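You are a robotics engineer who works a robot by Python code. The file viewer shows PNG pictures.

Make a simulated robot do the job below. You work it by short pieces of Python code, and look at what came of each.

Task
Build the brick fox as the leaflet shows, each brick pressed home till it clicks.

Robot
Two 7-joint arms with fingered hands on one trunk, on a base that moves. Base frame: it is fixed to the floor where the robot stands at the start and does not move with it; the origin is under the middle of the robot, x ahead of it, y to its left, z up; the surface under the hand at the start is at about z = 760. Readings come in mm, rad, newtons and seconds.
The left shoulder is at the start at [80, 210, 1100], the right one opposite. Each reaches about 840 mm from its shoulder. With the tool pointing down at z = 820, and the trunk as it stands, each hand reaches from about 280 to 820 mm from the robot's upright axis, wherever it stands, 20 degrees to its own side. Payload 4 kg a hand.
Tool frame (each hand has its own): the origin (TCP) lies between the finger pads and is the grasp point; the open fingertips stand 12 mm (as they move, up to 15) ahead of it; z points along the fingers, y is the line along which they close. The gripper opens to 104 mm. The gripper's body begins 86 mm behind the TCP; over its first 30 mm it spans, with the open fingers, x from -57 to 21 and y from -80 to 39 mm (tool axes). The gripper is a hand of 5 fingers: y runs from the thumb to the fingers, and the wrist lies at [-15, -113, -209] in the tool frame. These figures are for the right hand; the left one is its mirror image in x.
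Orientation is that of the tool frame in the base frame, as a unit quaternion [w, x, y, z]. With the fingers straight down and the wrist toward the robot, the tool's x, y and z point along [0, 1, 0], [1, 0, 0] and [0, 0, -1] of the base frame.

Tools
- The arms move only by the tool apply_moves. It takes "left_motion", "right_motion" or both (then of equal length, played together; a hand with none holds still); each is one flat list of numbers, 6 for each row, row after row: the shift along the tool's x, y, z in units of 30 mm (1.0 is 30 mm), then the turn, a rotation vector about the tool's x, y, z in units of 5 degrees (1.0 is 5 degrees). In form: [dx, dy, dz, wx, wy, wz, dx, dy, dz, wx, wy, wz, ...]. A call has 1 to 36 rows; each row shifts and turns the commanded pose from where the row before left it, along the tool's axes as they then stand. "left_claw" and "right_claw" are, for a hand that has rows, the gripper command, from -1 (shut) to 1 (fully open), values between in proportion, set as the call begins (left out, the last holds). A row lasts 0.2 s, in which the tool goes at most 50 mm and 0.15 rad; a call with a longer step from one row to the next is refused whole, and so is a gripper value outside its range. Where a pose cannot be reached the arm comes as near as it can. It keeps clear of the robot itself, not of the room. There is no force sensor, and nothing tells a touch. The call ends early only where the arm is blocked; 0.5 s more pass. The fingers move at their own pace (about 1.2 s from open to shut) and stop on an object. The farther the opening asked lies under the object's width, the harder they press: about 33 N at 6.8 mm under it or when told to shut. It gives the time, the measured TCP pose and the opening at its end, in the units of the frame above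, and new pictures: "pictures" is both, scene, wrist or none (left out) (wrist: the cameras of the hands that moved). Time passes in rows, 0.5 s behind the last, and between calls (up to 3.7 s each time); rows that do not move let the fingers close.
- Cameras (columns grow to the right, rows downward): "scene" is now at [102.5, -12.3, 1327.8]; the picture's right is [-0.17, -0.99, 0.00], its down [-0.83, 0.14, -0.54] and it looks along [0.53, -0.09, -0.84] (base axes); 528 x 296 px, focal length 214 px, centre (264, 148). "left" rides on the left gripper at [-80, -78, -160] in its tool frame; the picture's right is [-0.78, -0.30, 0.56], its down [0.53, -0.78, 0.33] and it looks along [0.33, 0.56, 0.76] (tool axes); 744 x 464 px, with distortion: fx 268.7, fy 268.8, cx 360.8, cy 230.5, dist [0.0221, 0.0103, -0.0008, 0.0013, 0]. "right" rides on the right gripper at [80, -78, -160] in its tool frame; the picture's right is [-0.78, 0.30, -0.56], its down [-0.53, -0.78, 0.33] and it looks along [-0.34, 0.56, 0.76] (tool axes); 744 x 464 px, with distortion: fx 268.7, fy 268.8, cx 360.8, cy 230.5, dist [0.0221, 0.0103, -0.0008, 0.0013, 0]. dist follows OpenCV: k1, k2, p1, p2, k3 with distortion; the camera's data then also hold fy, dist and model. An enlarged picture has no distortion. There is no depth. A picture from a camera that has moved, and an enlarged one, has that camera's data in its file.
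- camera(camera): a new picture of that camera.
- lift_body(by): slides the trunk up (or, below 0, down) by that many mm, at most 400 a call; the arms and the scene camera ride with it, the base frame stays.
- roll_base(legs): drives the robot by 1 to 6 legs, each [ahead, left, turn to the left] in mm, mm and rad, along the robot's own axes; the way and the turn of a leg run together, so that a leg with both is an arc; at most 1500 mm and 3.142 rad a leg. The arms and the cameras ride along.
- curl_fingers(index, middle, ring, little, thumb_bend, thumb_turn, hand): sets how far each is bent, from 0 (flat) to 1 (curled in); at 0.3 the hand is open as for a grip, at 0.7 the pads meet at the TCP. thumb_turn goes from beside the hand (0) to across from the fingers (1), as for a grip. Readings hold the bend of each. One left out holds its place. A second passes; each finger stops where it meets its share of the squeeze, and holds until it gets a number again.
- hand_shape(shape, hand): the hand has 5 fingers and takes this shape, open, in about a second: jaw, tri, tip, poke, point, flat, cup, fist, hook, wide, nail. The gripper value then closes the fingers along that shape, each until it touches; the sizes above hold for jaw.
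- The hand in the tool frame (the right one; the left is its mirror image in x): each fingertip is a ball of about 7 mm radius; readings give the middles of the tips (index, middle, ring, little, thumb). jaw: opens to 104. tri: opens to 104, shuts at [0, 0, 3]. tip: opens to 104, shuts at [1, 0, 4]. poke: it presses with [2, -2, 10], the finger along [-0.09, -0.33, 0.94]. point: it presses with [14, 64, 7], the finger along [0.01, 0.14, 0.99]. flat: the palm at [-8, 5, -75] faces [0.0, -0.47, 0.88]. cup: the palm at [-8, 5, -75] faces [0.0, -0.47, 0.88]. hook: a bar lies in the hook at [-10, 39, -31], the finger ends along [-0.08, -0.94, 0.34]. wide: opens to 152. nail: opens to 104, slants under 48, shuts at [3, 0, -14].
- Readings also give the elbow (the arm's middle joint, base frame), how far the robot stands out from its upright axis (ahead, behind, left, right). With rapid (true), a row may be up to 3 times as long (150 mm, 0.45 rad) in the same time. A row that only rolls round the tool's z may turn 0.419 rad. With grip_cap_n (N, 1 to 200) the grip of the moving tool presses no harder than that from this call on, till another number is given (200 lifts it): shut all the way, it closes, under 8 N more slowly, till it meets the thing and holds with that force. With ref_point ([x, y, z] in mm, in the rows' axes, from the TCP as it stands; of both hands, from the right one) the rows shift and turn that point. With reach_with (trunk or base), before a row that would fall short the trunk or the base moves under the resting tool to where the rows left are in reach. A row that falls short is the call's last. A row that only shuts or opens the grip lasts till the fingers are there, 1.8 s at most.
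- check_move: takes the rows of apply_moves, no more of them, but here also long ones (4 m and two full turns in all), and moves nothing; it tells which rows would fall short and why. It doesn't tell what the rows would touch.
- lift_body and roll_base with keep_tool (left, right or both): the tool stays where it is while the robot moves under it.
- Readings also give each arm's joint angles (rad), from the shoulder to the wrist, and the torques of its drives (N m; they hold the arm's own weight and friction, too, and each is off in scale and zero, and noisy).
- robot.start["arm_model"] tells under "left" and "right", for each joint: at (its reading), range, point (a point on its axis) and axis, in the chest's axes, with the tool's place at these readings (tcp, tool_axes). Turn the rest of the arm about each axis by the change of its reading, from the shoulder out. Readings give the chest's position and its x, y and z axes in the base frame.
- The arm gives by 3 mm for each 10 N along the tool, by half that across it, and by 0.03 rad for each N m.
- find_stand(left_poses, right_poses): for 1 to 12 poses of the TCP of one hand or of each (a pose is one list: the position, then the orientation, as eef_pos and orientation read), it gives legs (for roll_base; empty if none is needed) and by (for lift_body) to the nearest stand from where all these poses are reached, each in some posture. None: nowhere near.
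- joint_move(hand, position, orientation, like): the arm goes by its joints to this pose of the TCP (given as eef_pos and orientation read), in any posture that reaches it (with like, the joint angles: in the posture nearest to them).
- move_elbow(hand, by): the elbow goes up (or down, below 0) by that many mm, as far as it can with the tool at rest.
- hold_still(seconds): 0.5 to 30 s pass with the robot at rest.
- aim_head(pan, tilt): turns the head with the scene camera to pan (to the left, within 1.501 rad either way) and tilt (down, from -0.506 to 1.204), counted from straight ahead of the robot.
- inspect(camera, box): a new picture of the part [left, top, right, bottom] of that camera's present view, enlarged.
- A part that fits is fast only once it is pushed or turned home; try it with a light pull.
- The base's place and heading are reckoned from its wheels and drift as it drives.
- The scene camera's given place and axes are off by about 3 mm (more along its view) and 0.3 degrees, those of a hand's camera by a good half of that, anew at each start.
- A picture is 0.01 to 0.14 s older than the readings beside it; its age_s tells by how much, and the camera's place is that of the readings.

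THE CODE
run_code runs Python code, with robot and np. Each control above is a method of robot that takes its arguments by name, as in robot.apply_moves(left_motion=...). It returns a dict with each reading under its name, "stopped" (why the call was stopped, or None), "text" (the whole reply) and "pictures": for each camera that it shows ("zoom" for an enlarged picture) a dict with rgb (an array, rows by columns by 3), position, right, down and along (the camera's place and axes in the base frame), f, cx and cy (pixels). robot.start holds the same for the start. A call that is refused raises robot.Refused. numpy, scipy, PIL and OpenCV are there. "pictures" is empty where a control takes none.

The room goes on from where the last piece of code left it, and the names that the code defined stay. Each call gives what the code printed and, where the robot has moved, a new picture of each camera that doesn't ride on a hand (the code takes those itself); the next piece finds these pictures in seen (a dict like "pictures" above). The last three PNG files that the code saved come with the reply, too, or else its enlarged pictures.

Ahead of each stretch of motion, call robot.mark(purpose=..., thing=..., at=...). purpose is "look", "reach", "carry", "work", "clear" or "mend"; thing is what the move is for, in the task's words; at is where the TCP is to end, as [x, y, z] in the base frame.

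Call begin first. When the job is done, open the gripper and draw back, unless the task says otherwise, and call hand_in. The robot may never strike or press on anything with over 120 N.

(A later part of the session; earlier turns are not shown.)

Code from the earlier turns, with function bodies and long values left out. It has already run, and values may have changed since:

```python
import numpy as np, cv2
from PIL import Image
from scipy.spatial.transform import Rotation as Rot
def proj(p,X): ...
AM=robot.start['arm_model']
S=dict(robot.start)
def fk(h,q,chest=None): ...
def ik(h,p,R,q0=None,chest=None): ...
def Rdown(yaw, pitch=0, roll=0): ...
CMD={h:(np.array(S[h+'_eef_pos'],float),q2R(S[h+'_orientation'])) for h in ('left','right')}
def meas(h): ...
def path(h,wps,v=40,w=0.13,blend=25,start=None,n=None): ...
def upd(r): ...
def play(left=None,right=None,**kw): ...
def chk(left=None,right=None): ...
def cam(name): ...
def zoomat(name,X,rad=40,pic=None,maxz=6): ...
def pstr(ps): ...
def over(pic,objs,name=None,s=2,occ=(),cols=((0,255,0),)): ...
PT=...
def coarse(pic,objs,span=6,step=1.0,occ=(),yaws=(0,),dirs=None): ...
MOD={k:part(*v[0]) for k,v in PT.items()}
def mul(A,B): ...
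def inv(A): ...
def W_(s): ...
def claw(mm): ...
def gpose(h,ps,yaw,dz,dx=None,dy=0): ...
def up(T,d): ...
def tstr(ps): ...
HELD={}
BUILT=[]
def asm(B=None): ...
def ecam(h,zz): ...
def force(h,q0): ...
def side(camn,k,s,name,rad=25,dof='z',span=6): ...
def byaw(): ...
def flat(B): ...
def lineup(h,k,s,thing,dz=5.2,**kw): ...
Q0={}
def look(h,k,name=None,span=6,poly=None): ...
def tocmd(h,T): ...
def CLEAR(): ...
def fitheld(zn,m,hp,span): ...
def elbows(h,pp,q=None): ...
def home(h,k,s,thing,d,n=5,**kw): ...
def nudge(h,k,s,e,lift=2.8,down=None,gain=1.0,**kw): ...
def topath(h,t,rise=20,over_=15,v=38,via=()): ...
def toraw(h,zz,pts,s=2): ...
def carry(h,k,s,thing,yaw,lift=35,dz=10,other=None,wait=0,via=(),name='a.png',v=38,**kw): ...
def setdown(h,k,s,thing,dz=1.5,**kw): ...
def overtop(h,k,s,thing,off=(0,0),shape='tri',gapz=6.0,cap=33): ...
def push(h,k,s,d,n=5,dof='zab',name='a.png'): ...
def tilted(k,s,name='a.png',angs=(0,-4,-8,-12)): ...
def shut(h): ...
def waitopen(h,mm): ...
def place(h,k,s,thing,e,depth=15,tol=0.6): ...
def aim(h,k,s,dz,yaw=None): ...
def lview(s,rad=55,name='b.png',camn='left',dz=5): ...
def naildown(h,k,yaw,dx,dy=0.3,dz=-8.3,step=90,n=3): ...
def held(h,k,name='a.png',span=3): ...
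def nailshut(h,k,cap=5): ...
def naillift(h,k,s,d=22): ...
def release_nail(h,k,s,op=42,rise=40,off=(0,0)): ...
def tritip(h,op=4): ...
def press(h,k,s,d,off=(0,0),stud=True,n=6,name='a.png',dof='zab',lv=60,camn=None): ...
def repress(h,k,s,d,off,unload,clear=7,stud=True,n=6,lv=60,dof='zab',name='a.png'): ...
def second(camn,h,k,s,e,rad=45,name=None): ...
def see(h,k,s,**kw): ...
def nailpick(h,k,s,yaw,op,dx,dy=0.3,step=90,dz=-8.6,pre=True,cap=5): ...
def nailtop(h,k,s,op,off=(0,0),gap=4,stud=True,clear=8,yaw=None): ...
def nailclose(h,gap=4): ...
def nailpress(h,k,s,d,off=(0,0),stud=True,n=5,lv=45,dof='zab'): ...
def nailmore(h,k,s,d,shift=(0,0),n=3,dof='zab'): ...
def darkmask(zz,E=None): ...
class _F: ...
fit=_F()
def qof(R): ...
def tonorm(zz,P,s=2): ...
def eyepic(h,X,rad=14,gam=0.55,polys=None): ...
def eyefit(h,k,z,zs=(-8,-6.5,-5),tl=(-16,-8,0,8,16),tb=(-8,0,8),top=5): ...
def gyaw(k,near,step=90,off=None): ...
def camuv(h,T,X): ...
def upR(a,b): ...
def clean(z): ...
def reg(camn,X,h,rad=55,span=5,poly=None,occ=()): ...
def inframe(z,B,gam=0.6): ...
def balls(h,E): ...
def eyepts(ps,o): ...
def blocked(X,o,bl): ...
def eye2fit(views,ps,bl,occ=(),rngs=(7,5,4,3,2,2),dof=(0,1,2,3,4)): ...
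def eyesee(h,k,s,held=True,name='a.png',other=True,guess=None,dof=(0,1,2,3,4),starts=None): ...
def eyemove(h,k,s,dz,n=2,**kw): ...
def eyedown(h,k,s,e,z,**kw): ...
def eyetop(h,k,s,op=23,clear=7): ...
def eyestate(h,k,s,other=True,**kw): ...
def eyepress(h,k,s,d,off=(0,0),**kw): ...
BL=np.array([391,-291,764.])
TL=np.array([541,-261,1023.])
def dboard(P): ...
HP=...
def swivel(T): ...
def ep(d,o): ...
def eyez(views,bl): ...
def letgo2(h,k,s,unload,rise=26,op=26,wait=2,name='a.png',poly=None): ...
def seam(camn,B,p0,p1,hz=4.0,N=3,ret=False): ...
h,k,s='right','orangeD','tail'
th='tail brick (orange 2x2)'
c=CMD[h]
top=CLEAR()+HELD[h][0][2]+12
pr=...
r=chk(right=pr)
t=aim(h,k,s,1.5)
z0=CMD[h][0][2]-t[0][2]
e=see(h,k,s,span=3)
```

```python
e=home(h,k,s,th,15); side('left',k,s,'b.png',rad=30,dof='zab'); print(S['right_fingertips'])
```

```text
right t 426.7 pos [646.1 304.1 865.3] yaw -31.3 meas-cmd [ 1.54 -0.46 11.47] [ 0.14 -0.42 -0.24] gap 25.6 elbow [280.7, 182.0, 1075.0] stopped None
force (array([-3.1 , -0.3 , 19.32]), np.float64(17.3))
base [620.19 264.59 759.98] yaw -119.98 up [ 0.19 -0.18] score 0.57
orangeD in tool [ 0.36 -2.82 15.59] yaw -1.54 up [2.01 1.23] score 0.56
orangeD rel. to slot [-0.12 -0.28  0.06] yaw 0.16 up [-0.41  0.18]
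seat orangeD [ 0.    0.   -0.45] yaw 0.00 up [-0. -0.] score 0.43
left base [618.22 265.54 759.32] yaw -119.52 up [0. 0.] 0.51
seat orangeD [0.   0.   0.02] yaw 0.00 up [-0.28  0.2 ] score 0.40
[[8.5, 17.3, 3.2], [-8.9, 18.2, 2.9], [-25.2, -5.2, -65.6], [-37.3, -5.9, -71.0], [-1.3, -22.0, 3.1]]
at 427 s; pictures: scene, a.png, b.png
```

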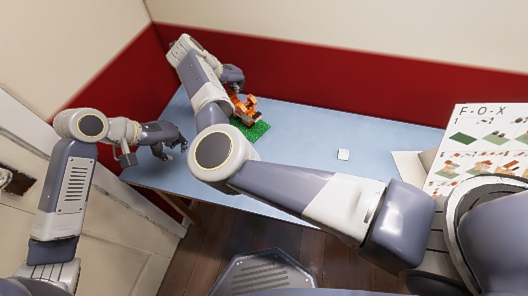

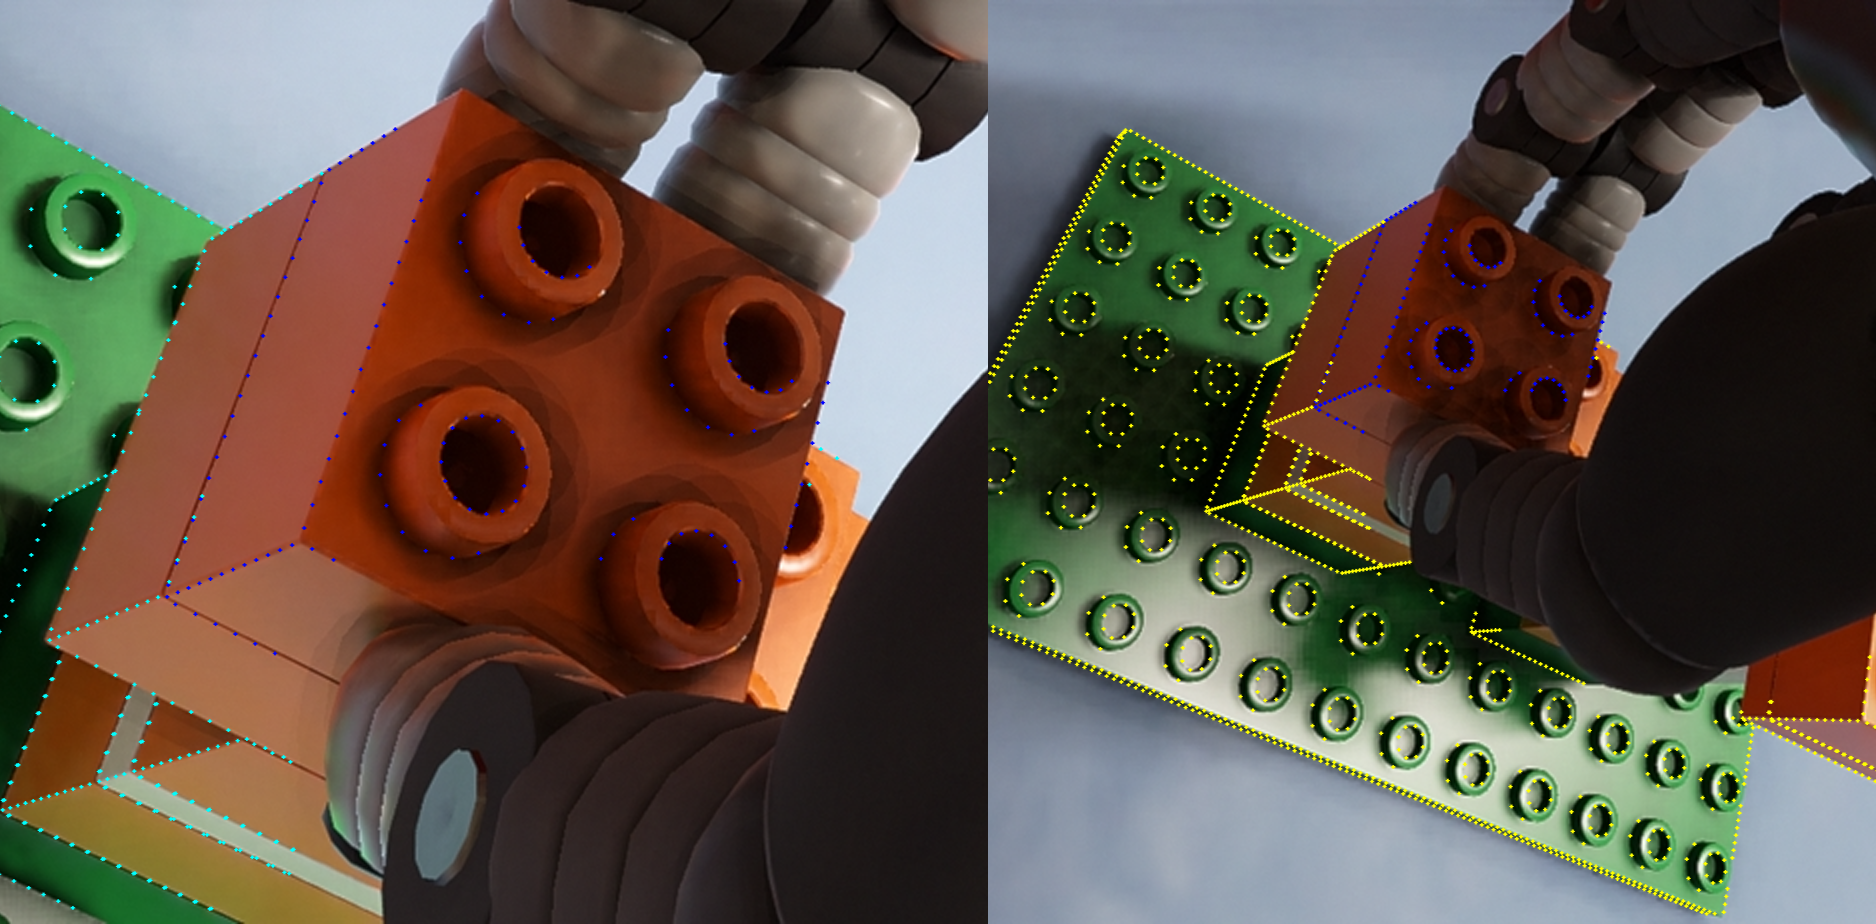

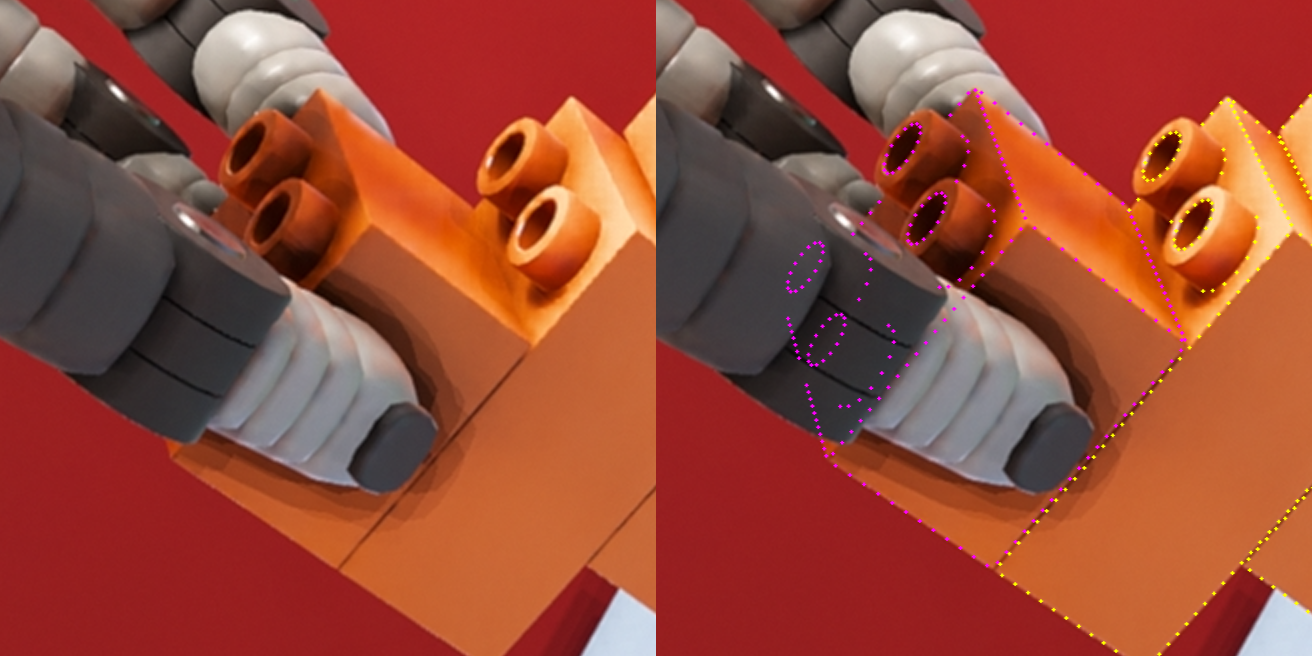

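```python
def regB(camn,X,rad=60):
    pp=cam(camn); zz=ecam(camn,zoomat(camn,X,rad,pp)); B=flat(PT['base'][1]); A=asm((np.r_[B[0][:2],760.5],B[1])); A=coarse(zz,A,7,0.5,yaws=(-1,0,1)); A=fit(zz,A,'xyzt',rngs=(4,3,2),verbose=False,pivot=X); A=fit(zz,A,'xyzabt',rngs=(3,2,2),verbose=False,pivot=X); print(camn,pstr(A[0][1]),'%.2f'%fit.score); return A[0][1],zz
BL_,zz=regB('left',W_('rump')[0])
seam('left',BL_,(-39,-15.9,89.6),(-33,-15.9,89.6)); seam('left',BL_,(-63,-15.9,89.6),(-57,-15.9,89.6)); seam('left',BL_,(-46,-15.9,70.4),(-36,-15.9,70.4)); z=seam('left',BL_,(-28,-15.9,70.4),(-18,-15.9,70.4))
Image.fromarray(cv2.resize(z['rgb'],None,fx=2,fy=2,interpolation=cv2.INTER_CUBIC)).save('a.png')
```

```text
left [618.53 264.16 760.21] yaw -119.81 up [0.39 0.06] 0.46
(-39, -15.9, 89.6) seam at 0.20 width 0.237 mm depth 0.45
(-63, -15.9, 89.6) seam at 0.15 width 0.212 mm depth 0.44
(-46, -15.9, 70.4) seam at 0.20 width 0.241 mm depth 0.46
(-28, -15.9, 70.4) seam at 0.20 width 0.167 mm depth 0.31
at 427 s; pictures: a.png
```

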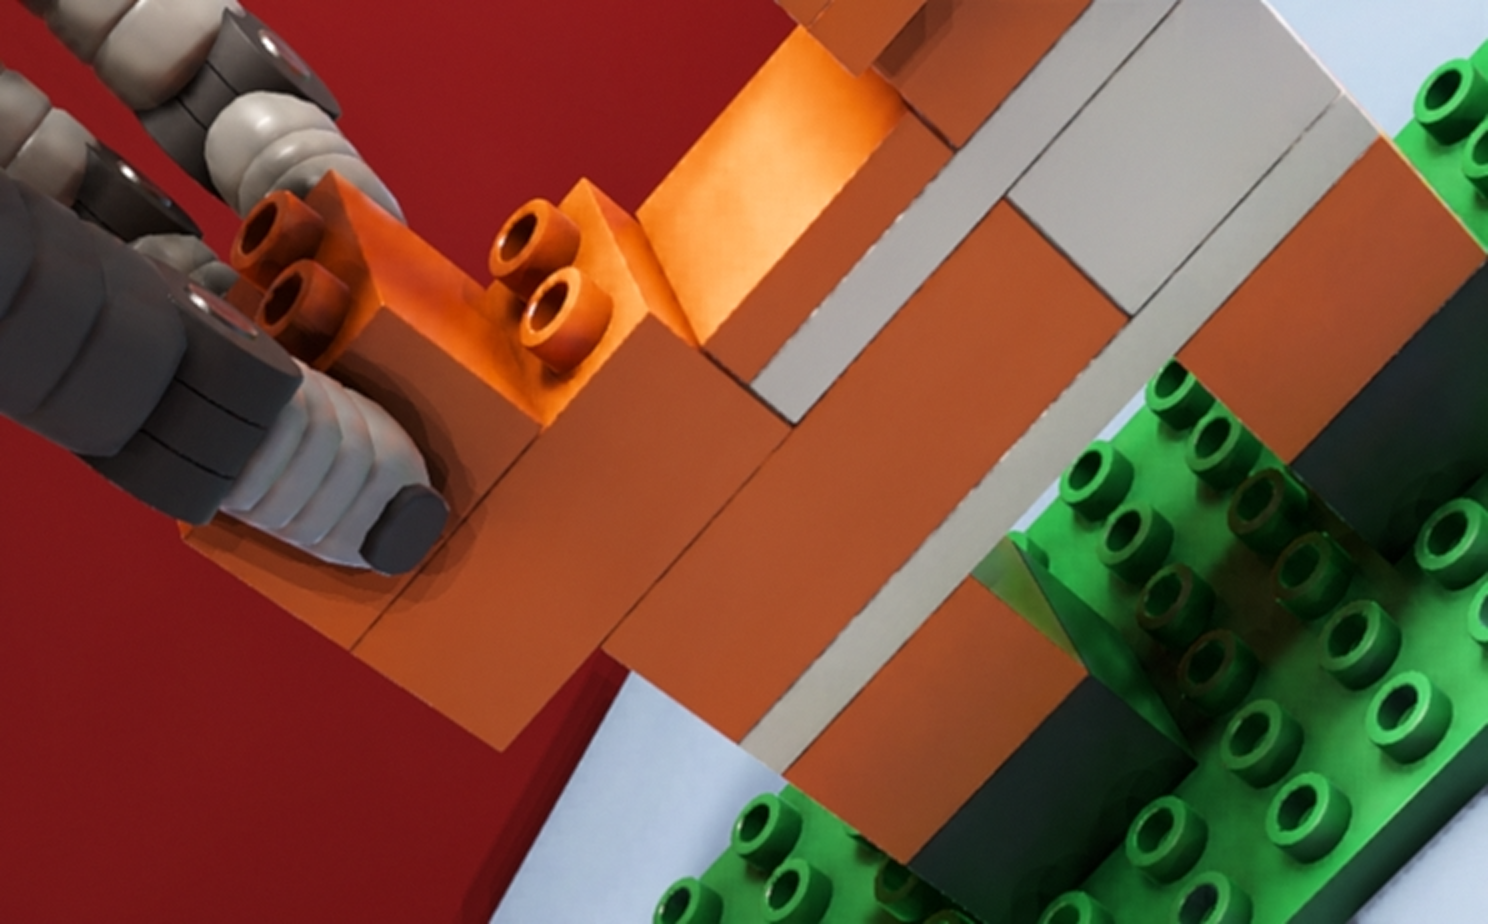

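```python
letgo2(h,k,s,11.3,rise=34,op=48,wait=1); BUILT.append((k,s))
print(S['right_joint angles'], S["right joints allow a turn about the tool's z of"]); print([ (j['range']) for j in robot.start['arm_model']['right']['joints']] if 'joints' in robot.start['arm_model']['right'] else robot.start['arm_model']['right'])
pp=cam('scene'); z=zoomat('scene',PT['wslope'][1][0]+[0,0,10],40,pp); o=fit(z,coarse(z,[(MOD['wslope'],PT['wslope'][1])],6,0.5),'xyt',rngs=(5,4,3),verbose=False); print(pstr(o[0][1]),fit.score); over(z,o,'b.png',s=3)
```

```text
right t 427.4 pos [643.9 303.8 867.7] yaw -31.3 meas-cmd [-0.66 -0.76  2.57] [-0.2   0.17 -0.24] gap 25.0 elbow [279.4, 183.7, 1074.6] stopped None
right t 429.4 pos [645.  304.9 898.8] yaw -31.2 meas-cmd [ 0.44  0.34 -0.33] [-0.15  0.07 -0.08] gap 47.6 elbow [277.2, 188.1, 1091.1] stopped None
base [620.27 264.89 760.38] yaw -119.84 up [ 0.1 -0.1] score 0.52
seat orangeD [ 0.    0.   -0.41] yaw -0.00 up [0. 0.] score 0.48
[-0.827, 1.433, 1.279, 0.585, -1.855, -1.344, 1.23] [0.175, -2.443]
{'at': [0.64734, 1.09345, -0.43825, 1.75807, 0.63617, -2.01481, 0.20839], 'range': [[-1.8675, 1.8675], [-1.15192, 2.16421], [-2.56563, 2.56563], [0.03491, 2.56563], [-2.86234, 2.86234], [-2.00713, 2.00713], [-3.00197, 3.00197]], 'point': [[76.8, -209.8, 70.3], [77.0, -209.8, 0.3], [140.8, -258.0, -40.8], [278.2, -372.3, -153.0], [304.6, -344.2, -62.8], [395.0, -306.3, 116.1], [437.4, -306.3, 60.4]], 'axis': [[0.0028, -0.0002, -1.0], [-0.6031, -0.7977, -0.0015], [0.7098, -0.5358, -0.4574], [-0.3916, -0.8398, 0.376], [0.4432, 0.186, 0.8769], [0.1641, -0.9785, 0.1246], [0.6054, 0.0002, -0.7959]], 'slides': [False, False, False, False, False, False, False], 'tcp': [509.4, -291.2, -92.6], 'tool_axes': [[0.0005, 1.0, 0.0006], [1.0, -0.0005, 0.0045], [0.0045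, 0.0006, -1.0]]}
[532.18 -90.2  760.  ] yaw 179.73 up [0. 0.] 0.664567100559167
at 429 s; pictures: scene, a.png, b.png
```

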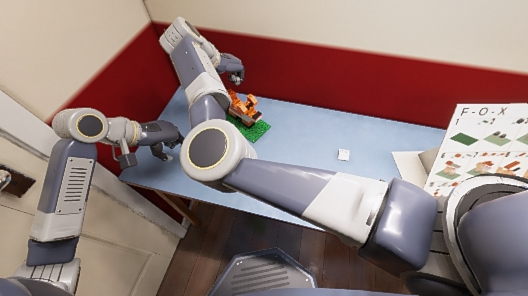

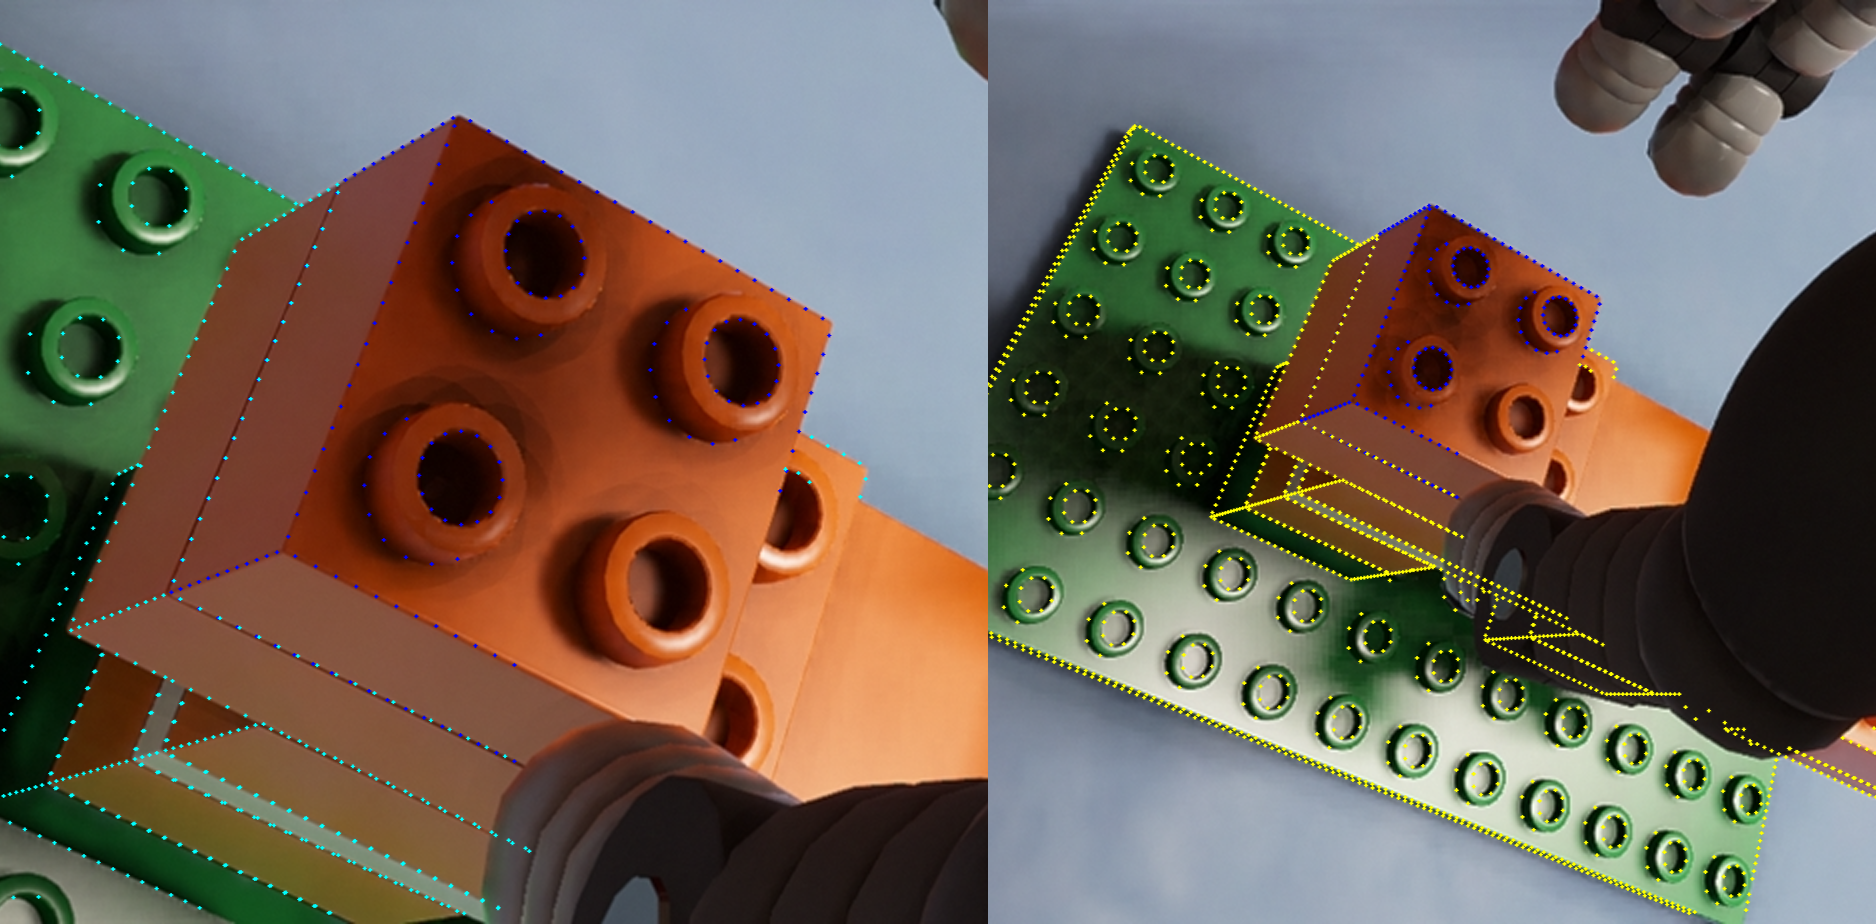

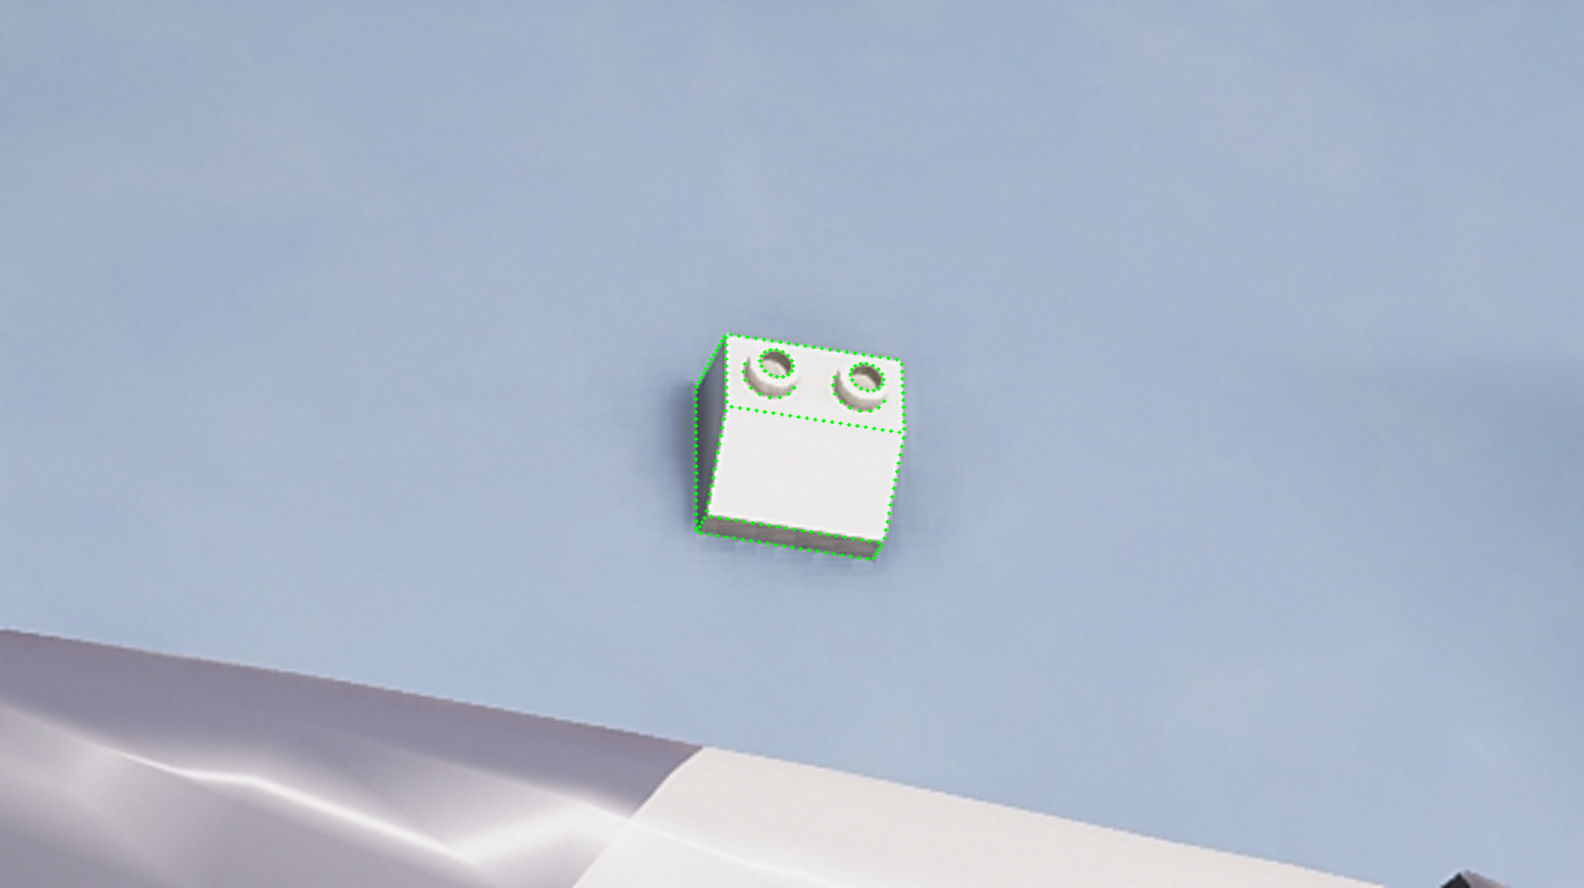

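```python
h,k,s='right','wslope','tip'; th='tail tip (white slope)'
def tilt(T,thd):  # lean about the pinch axis, through the fingertips
    Q=Rot.from_rotvec(T[1][:,1]*np.radians(thd)).as_matrix(); P=T[0]+T[1]@[0,0,3.5]; return (P+Q@(T[0]-P),Q@T[1])
rg=np.array(AM[h]['range']); rng=np.random.default_rng(0)
def sols(T,N=60):
    out=[]
    for i in range(N):
        q,er=ik(h,T[0],T[1],rg[:,0]+rng.random(7)*(rg[:,1]-rg[:,0]))
        if er<1.0:
            J=np.array(fk(h,q)[2]); e_,w=J[3],J[5]; fa=np.array([w+(e_-w)*x for x in np.linspace(0,1,12)])
            out.append((dboard(fa).min(),dboard(w)[0],np.minimum(q-rg[:,0],rg[:,1]-q).min(),q,e_,w))
    return out
G0=gpose(h,PT[k][1],90,14,dx=-4)
for thd in (-25,0,15):
    T=tilt(G0,thd); o=sols(T); print('lean',thd,np.round(T[0]+T[1]@[-15,-113,-209]),len(o))
    for x in sorted(o,key=lambda x:x[4][1]): 
        if x[2]>0.05: print('  fa %.0f w %.0f lim %.2f'%x[:3],np.round(x[3],2),np.round(x[4]))
```

```text
lean -25 [ 460. -203.  969.] 51
  fa 80 w 80 lim 0.24 [ 1.62  1.39 -2.08  1.79 -1.25  0.5   1.59] [ 251. -382. 1093.]
  fa 80 w 80 lim 0.20 [ 1.66  1.31 -2.02  1.79 -1.36  0.58  1.64] [ 238. -380. 1070.]
  fa 80 w 80 lim 0.32 [ 1.5   1.57 -2.25  1.79 -0.8   0.31  1.3 ] [ 290. -373. 1151.]
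  fa 80 w 80 lim 0.31 [ 1.49  1.58 -2.26  1.79 -0.75  0.29  1.26] [ 292. -372. 1154.]
  fa 80 w 80 lim 0.08 [ 1.78  1.   -1.8   1.79  1.49 -0.91 -1.47] [ 197. -348.  980.]
  fa 80 w 80 lim 0.07 [ 1.3   1.77 -2.49  1.79  0.43  0.25  0.26] [ 340. -337. 1211.]
  fa 80 w 80 lim 0.26 [-1.33 -0.89  1.41  1.79 -1.73  1.02  1.65] [ 187. -330.  952.]
  fa 80 w 80 lim 0.35 [-1.31 -0.8   1.48  1.79  1.35 -1.11 -1.51] [ 182. -310.  930.]
  fa 80 w 80 lim 0.44 [-1.31 -0.71  1.54  1.79 -1.86  1.2   1.61] [ 178. -290.  910.]
  fa 80 w 80 lim 0.52 [-1.31 -0.63  1.61  1.79  1.23 -1.28 -1.56] [ 176. -270.  894.]
  fa 80 w 80 lim 0.54 [-1.33 -0.5   1.73  1.79 -2.    1.39  1.53] [ 177. -236.  873.]
  fa 80 w 80 lim 0.51 [-1.36 -0.44  1.81  1.79 -2.05  1.45  1.5 ] [ 179. -217.  864.]
  fa 80 w 80 lim 0.50 [-1.37 -0.42  1.83  1.79 -2.07  1.47  1.49] [ 179. -212.  861.]
  fa 80 w 80 lim 0.14 [ 1.72  0.36 -1.21  1.79 -2.11  1.52  1.46] [ 182. -194.  854.]
  fa 80 w 80 lim 0.28 [ 1.01  0.17 -0.32  1.79 -2.33  1.72  1.31] [ 203. -118.  839.]
  fa 80 w 80 lim 0.27 [ 0.94  0.17 -0.23  1.79  0.8  -1.73 -1.84] [ 204. -114.  838.]
  fa 80 w 80 lim 0.24 [ 0.63  0.17  0.11  1.79  0.76 -1.77 -1.88] [210. -99. 838.]
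  fa 80 w 80 lim 0.23 [ 0.56  0.17  0.19  1.79 -2.4   1.78  1.25] [212. -96. 838.]
  fa 80 w 80 lim 0.21 [ 0.43  0.17  0.33  1.79 -2.42  1.79  1.24] [214. -90. 839.]
  fa 80 w 80 lim 0.20 [ 0.31  0.18  0.47  1.79  0.7  -1.81 -1.92] [217. -83. 839.]
  fa 80 w 80 lim 0.18 [ 0.19  0.2   0.61  1.79 -2.47  1.83  1.2 ] [221. -75. 840.]
  fa 80 w 80 lim 0.15 [ 0.02  0.23  0.82  1.79  0.63 -1.85 -1.98] [228. -62. 842.]
  fa 80 w 80 lim 0.14 [-0.06  0.25  0.92  1.79 -2.55  1.87  1.13] [232. -54. 844.]
  fa 80 w 80 lim 0.13 [-0.09  0.26  0.95  1.79 -2.56  1.88  1.13] [233. -51. 844.]
  fa 80 w 80 lim 0.07 [ 0.16  1.77  2.5   1.79  1.95  1.32 -0.31] [ 464.  -26. 1212.]
  fa 80 w 80 lim 0.08 [ 0.    1.63  2.31  1.79 -1.04 -1.51  2.93] [ 457.   22. 1168.]
  fa 80 w 80 lim 0.06 [-0.01  1.61  2.29  1.79 -1.02 -1.53  2.94] [ 455.   28. 1162.]
  fa 80 w 80 lim 0.32 [-0.05  1.57  2.24  1.79  2.16  1.58 -0.17] [ 452.   37. 1149.]
  fa 80 w 80 lim 0.14 [-0.25  1.21  1.95  1.79  2.54  1.87  0.12] [ 404.   83. 1039.]
lean 0 [ 551. -203.  983.] 44
  fa 38 w 67 lim 0.47 [ 1.4   1.35 -1.89  1.48 -1.1   1.01  1.77] [ 311. -357. 1078.]
  fa 38 w 67 lim 0.47 [ 1.4   1.34 -1.89  1.48 -1.1   1.01  1.77] [ 310. -357. 1076.]
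  fa 38 w 67 lim 0.48 [ 1.39  1.38 -1.93  1.48 -1.04  0.97  1.74] [ 316. -357. 1089.]
  fa 40 w 67 lim 0.43 [ 1.44  1.19 -1.73  1.48  1.84 -1.16 -1.31] [ 293. -350. 1030.]
  fa 42 w 67 lim 0.10 [-1.69 -1.05  1.56  1.48  1.67 -1.29 -1.28] [ 281. -335.  989.]
  fa 42 w 67 lim 0.41 [ 1.45  1.05 -1.57  1.48  1.67 -1.3  -1.28] [ 280. -334.  987.]
  fa 42 w 67 lim 0.11 [-1.69 -1.04  1.57  1.48  1.66 -1.3  -1.28] [ 280. -334.  987.]
  fa 42 w 67 lim 0.41 [ 1.45  1.04 -1.57  1.48 -1.48  1.31  1.86] [ 280. -333.  985.]
  fa 43 w 67 lim 0.12 [-1.69 -1.03  1.58  1.48 -1.49  1.31  1.86] [ 279. -332.  984.]
  fa 42 w 67 lim 0.16 [ 1.21  1.68 -2.31  1.48  2.7  -0.74 -1.73] [ 364. -327. 1184.]
  fa 44 w 67 lim 0.17 [-1.69 -0.98  1.65  1.48  1.59 -1.37 -1.28] [ 276. -323.  969.]
  fa 46 w 67 lim 0.42 [ 1.44  0.92 -1.43  1.48  1.52 -1.43 -1.28] [ 272. -312.  953.]
  fa 50 w 67 lim 0.14 [-1.72 -0.82  1.84  1.48  1.42 -1.53 -1.29] [ 269. -292.  930.]
  fa 51 w 67 lim 0.46 [ 1.41  0.8  -1.27  1.48  1.39 -1.55 -1.29] [ 268. -286.  924.]
  fa 51 w 67 lim 0.45 [ 1.4   0.79 -1.26  1.48  1.38 -1.56 -1.29] [ 268. -284.  922.]
  fa 51 w 67 lim 0.13 [-1.74 -0.78  1.89  1.48  1.38 -1.56 -1.29] [ 268. -283.  921.]
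  fa 57 w 67 lim 0.32 [ 1.32  0.67 -1.05  1.48  1.23 -1.69 -1.33] [ 267. -250.  896.]
  fa 65 w 67 lim 0.13 [ 1.07  0.51 -0.61  1.48 -2.16  1.88  1.72] [ 274. -190.  868.]
  fa 66 w 67 lim 0.13 [ 1.07  0.51 -0.6   1.48 -2.16  1.88  1.72] [ 274. -189.  868.]
  fa 66 w 67 lim 0.12 [ 1.05  0.51 -0.58  1.48  0.97 -1.88 -1.43] [ 274. -187.  867.]
  fa 67 w 67 lim 0.41 [-0.02  1.56  2.14  1.48  1.8   1.59  0.39] [ 455.   31. 1146.]
  fa 67 w 67 lim 0.32 [-0.06  1.48  2.04  1.48  1.9   1.68  0.42] [ 448.   44. 1120.]
  fa 67 w 67 lim 0.26 [-0.09  1.42  1.97  1.48  1.98  1.74  0.44] [ 442.   51. 1100.]
  fa 67 w 67 lim 0.23 [-0.1   1.39  1.94  1.48  2.02  1.77  0.45] [ 439.   54. 1091.]
  fa 67 w 67 lim 0.13 [-0.14  1.28  1.82  1.48  2.16  1.88  0.51] [ 427.   60. 1056.]
  fa 67 w 67 lim 0.12 [-0.14  1.27  1.81  1.48  2.17  1.88  0.52] [ 426.   60. 1053.]
lean 15 [ 606. -203.  972.] 40
  fa 22 w 101 lim 0.64 [ 1.23  1.33 -1.86  1.22 -0.98  1.26  1.81] [ 352. -331. 1072.]
  fa 23 w 101 lim 0.62 [ 1.22  1.37 -1.92  1.22  2.24 -1.23 -1.36] [ 358. -330. 1086.]
  fa 22 w 101 lim 0.61 [ 1.26  1.21 -1.7   1.22  1.98 -1.37 -1.27] [ 339. -327. 1036.]
  fa 23 w 101 lim 0.58 [ 1.26  1.15 -1.61  1.22  1.89 -1.43 -1.25] [ 333. -322. 1016.]
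  fa 28 w 101 lim 0.34 [ 1.11  1.57 -2.23  1.22 -0.51  1.08  1.6 ] [ 387. -311. 1149.]
  fa 37 w 101 lim 0.14 [ 1.02  1.66 -2.42  1.22 -0.25  1.03  1.46] [ 406. -288. 1180.]
  fa 36 w 101 lim 0.34 [ 1.22  0.92 -1.24  1.22  1.54 -1.66 -1.22] [ 317. -284.  950.]
  fa 43 w 101 lim 0.27 [ 1.18  0.85 -1.11  1.22  1.43 -1.74 -1.22] [ 315. -267.  932.]
  fa 43 w 101 lim 0.27 [ 1.18  0.84 -1.11  1.22  1.43 -1.74 -1.22] [ 314. -267.  931.]
  fa 48 w 101 lim 0.22 [ 1.15  0.8  -1.02  1.22  1.36 -1.79 -1.23] [ 314. -255.  921.]
  fa 52 w 101 lim 0.18 [ 1.12  0.77 -0.93  1.22  1.3  -1.83 -1.24] [ 313. -244.  914.]
  fa 96 w 101 lim 0.16 [0.18 1.65 2.4  1.22 1.37 1.5  0.72] [ 472.  -29. 1177.]
  fa 98 w 101 lim 0.27 [0.13 1.6  2.3  1.22 1.47 1.57 0.71] [ 470.  -13. 1160.]
  fa 99 w 101 lim 0.36 [0.09 1.55 2.21 1.22 1.56 1.63 0.7 ] [ 467.    0. 1144.]
  fa 100 w 101 lim 0.34 [ 0.07  1.53  2.16  1.22 -1.54 -1.66 -2.44] [ 465.    6. 1136.]
  fa 100 w 101 lim 0.33 [ 0.07  1.52  2.15  1.22 -1.53 -1.67 -2.44] [ 465.    7. 1134.]
  fa 101 w 101 lim 0.24 [0.02 1.44 2.01 1.22 1.76 1.77 0.72] [ 457.   21. 1105.]
  fa 101 w 101 lim 0.20 [ 0.    1.4   1.96  1.22 -1.32 -1.81 -2.42] [ 454.   26. 1094.]
  fa 101 w 101 lim 0.07 [-0.04  1.27  1.78  1.22  2.02  1.93  0.77] [ 440.   34. 1054.]
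at 429 s; pictures: none, as the robot has not moved
```

```python
ims=[]
for cn in ('scene','left','right'):
    pp=cam(cn); uv=proj(pp,TL)[0]; print(cn,uv)
    H_,W__=pp['rgb'].shape[:2]
    if 10<uv[0]<W__-10 and 0<uv[1]<H_-10:
        z=zoomat(cn,TL,60,pp); im=z['rgb'].copy()
        for u,v in proj(z,[BL+(TL-BL)*t_ for t_ in np.linspace(0.5,1,15)]): cv2.circle(im,(int(u),int(v)),2,(255,0,0),-1)
        ims.append(cv2.resize(im,(744,int(744*im.shape[0]/im.shape[1])))[:410])
Image.fromarray(np.hstack(ims)).save('a.png')
LEAN=14
def wpose(dz,dx=-2.0,dy=0.6):
    # pinch centre dx along the part's own x (negative: toward the tall end)
    return tilt(gpose(h,PT[k][1],gyaw(k,90,180),dz,dx=dx+0.5,dy=dy),LEAN)
tW=wpose(42); print(pstr(tW),gyaw(k,90,180),tstr(mul(inv(tW),PT[k][1])))
def RL(y,l): return tilt((np.zeros(3),Rdown(y)),l)[1]
pr=path(h,[(np.array([592,292,916.]),RL(-24,3)),(np.array([548,130,900.]),RL(20,10)),(np.array([536,-55,838.]),RL(78,LEAN)),tW],v=44,blend=25)
ee,q=elbows(h,pr)
for (p,R),e_ in zip(pr,ee):
    Q=p+HP@R.T; w=Q[-1]; fa=np.array([w+(e_-w)*x for x in np.linspace(0,1,8)])
    print(np.round(p), np.round(dboard(Q).min()), 'forearm', np.round(dboard(fa).min()), np.round(w),np.round(e_))
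print(np.round(q,2)); r=chk(right=pr+[wpose(28),wpose(15)])
```

```text
scene [458.89 104.23]
left [  764.82 -2660.24]
right [782.68 321.84]
[534.45 -89.63 801.9 ] yaw 179.74 up [-13.86   0.06] 89.73860805986402 [-7.86 -0.6  41.22] yaw 0.00 up [13.86  0.  ]
[626. 300. 905.] 487.0 forearm 544.0 [ 515.  335. 1113.] [ 250.  195. 1086.]
[593. 286. 914.] 470.0 forearm 560.0 [ 479.  306. 1122.] [ 199.  202. 1082.]
[584. 261. 913.] 448.0 forearm 535.0 [ 468.  261. 1121.] [ 175.  202. 1081.]
[576. 234. 910.] 428.0 forearm 493.0 [ 462.  215. 1118.] [ 163.  202. 1082.]
[569. 207. 908.] 400.0 forearm 449.0 [ 458.  170. 1115.] [ 160.  202. 1082.]
[562. 180. 905.] 362.0 forearm 406.0 [ 456.  125. 1111.] [ 167.  202. 1079.]
[554. 153. 902.] 326.0 forearm 363.0 [ 457.   81. 1107.] [ 183.  201. 1074.]
[548. 127. 899.] 292.0 forearm 321.0 [ 461.   39. 1102.] [ 208.  199. 1069.]
[546. 103. 891.] 263.0 forearm 283.0 [ 473.    4. 1094.] [ 241.  192. 1063.]
[545.  80. 883.] 238.0 forearm 247.0 [ 486.  -30. 1086.] [ 274.  181. 1055.]
[543.  56. 875.] 212.0 forearm 212.0 [ 501.  -61. 1078.] [ 305.  165. 1047.]
[542.  33. 867.] 180.0 forearm 180.0 [ 516.  -90. 1070.] [ 333.  146. 1037.]
[540.   9. 860.] 150.0 forearm 150.0 [ 532. -117. 1061.] [ 357.  125. 1027.]
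[539. -14. 852.] 124.0 forearm 124.0 [ 548. -142. 1052.] [ 387.  111. 1057.]
[537. -38. 844.] 103.0 forearm 103.0 [ 564. -164. 1044.] [ 410.   92. 1074.]
[536. -61. 831.] 88.0 forearm 88.0 [ 580. -183. 1031.] [ 426.   70. 1078.]
[535. -82. 809.] 84.0 forearm 84.0 [ 594. -198. 1009.] [ 435.   50. 1064.]
[534. -90. 802.] 86.0 forearm 86.0 [ 599. -203. 1001.] [ 437.   43. 1059.]
[-0.07  1.3   1.72  1.3  -1.1  -2.01 -2.38]
every row is in reach
right fingertips at the last pose, as now bent (base frame): [[525.0, -59.0, 774.0], [541.0, -59.0, 770.0], [572.0, -97.0, 824.0], [584.0, -98.0, 827.0], [533.0, -122.0, 773.0]]
at 429 s; pictures: scene, a.png
```

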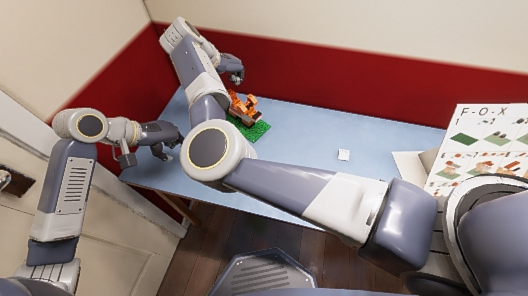

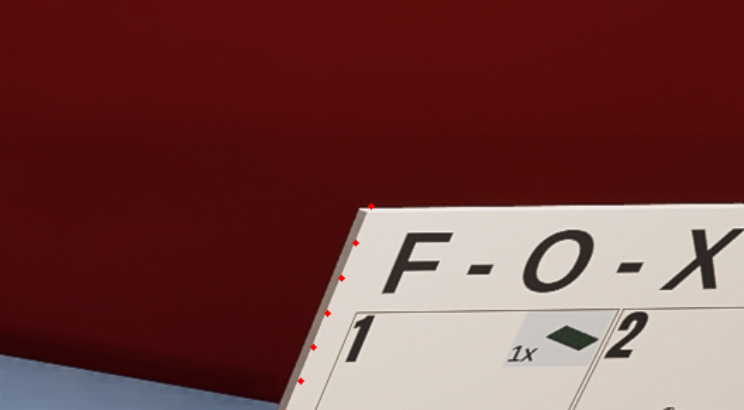

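```python
ims=[]; pp=cam('scene')
for hh in ('left','right'):
    w=np.array(fk(hh,S[hh+'_joint angles'])[2])[5]; z=zoomat('scene',w,110,pp); im=z['rgb'].copy(); d=w-z['position']; d/=np.linalg.norm(d); a=np.cross(d,[0,0,1]); a/=np.linalg.norm(a); b=np.cross(d,a)
    for r_,col in ((45,(0,255,0)),(60,(255,255,0)),(80,(255,0,0))):
        for u,v in proj(z,[w+r_*(a*np.cos(t_)+b*np.sin(t_)) for t_ in np.linspace(0,6.28,50)]): cv2.circle(im,(int(u),int(v)),1,col,-1)
    ims.append(cv2.resize(im,None,fx=1.6,fy=1.6)[:470])
Image.fromarray(np.hstack(ims)).save('a.png')
```

```text
at 429 s; pictures: a.png
```

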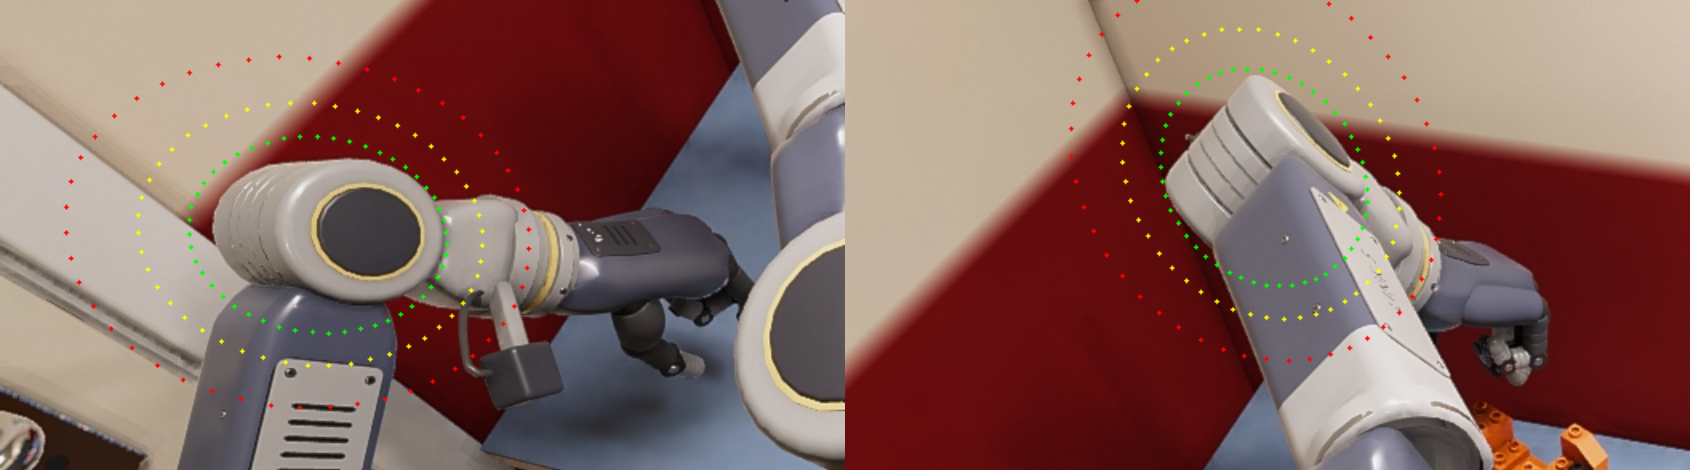

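```python
LEAN=9; tW=wpose(38)
pr=path(h,[(np.array([592,292,916.]),RL(-24,2)),(np.array([548,130,900.]),RL(20,7)),(np.array([536,-55,832.]),RL(78,LEAN)),tW],v=44,blend=25)
print([int(dboard(p+HP@R.T).min()) for p,R in pr+[wpose(15)]]); r=chk(right=pr+[wpose(28),wpose(15)])
if 'short' not in r['text']:
    robot.mark(purpose='reach',thing=th,at=[float(x) for x in tW[0]])
    upd(robot.hand_shape(shape='tip',hand='right'))
    play(right=pr,right_claw=claw(50)); look(h,k,name='a.png'); print(S['right_fingertips'],S['right_joint angles'])
```

```text
[488, 472, 451, 431, 403, 367, 331, 297, 268, 242, 219, 189, 158, 129, 104, 84, 74, 74, 82]
every row is in reach
right fingertips at the last pose, as now bent (base frame): [[524.0, -59.0, 774.0], [541.0, -59.0, 771.0], [567.0, -97.0, 828.0], [579.0, -98.0, 832.0], [533.0, -122.0, 773.0]]
right t 435.0 pos [533.1 -89.4 798.9] yaw 89.4 meas-cmd [-1.05  0.23  0.94] [ 0.07  0.29 -0.32] gap 48.9 elbow [449.2, 44.5, 1112.8] stopped None
right wslope [531.94 -94.12 760.38] yaw 179.52 up [0. 0.] moved 3.9 score 0.42
[[-1.0, 32.2, 4.3], [-9.1, -2.6, -47.3], [-24.6, -6.9, -54.6], [-36.6, -8.2, -61.0], [0.3, -33.2, 2.6]] [-0.07, 1.463, 1.927, 1.408, -1.293, -1.833, -2.539]
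at 435 s; pictures: scene, a.png
```

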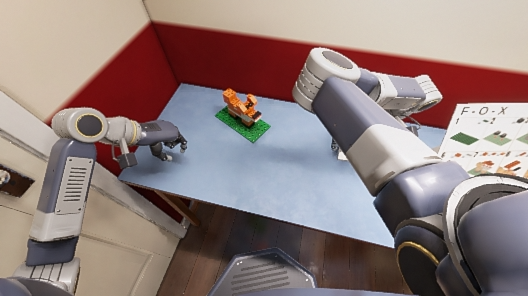

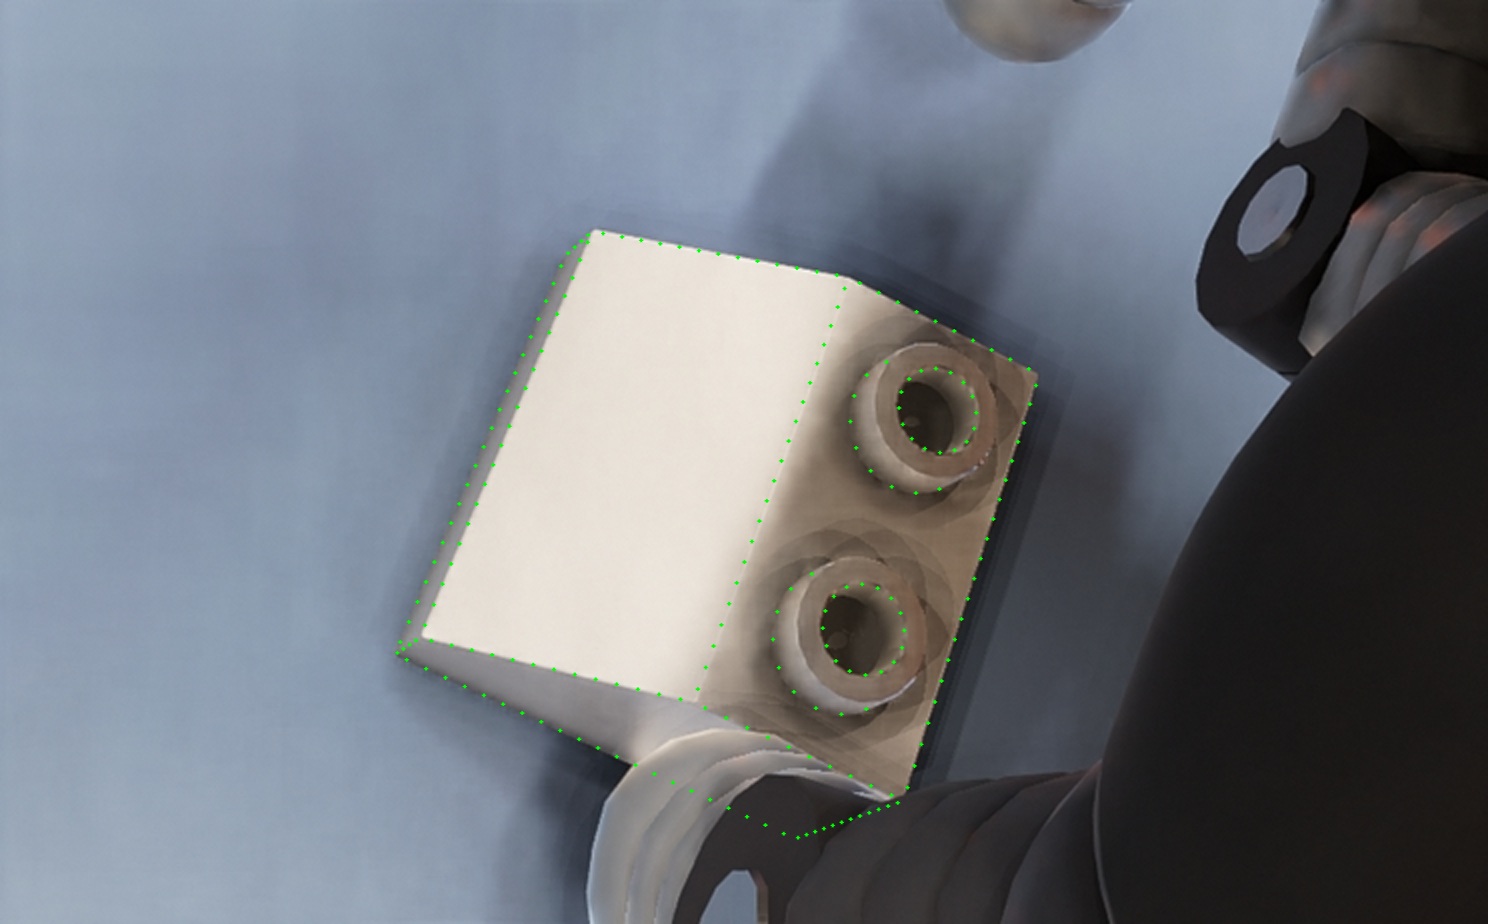

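```python
t=tocmd(h,wpose(14.8,dx=-2.5)); robot.mark(purpose='reach',thing=th,at=[float(x) for x in t[0]])
play(right=path(h,[t],n=3)); look(h,k,span=3,name='a.png'); HELD[h]=mul(inv(meas(h)),PT[k][1]); f=np.array(S['right_fingertips'])
print(tstr(HELD[h]), [np.round(mul(inv(HELD[h]),(f[i],np.eye(3)))[0],1) for i in (0,4)])
```

```text
right t 435.9 pos [534.9 -93.5 776. ] yaw 90.1 meas-cmd [-0.64  0.27  1.8 ] [0.31 0.24 0.26] gap 48.9 elbow [450.8, 37.0, 1095.1] stopped None
right wslope [532.18 -93.38 761.05] yaw 179.61 up [0. 0.] moved 0.8 score 0.50
[ 0.37  0.06 15.2 ] yaw 0.50 up [8.91 0.24] [array([ -2.8, -32.1,  10.7]), array([-2.3, 33.3, 12.3])]
at 436 s; pictures: scene, a.png
```

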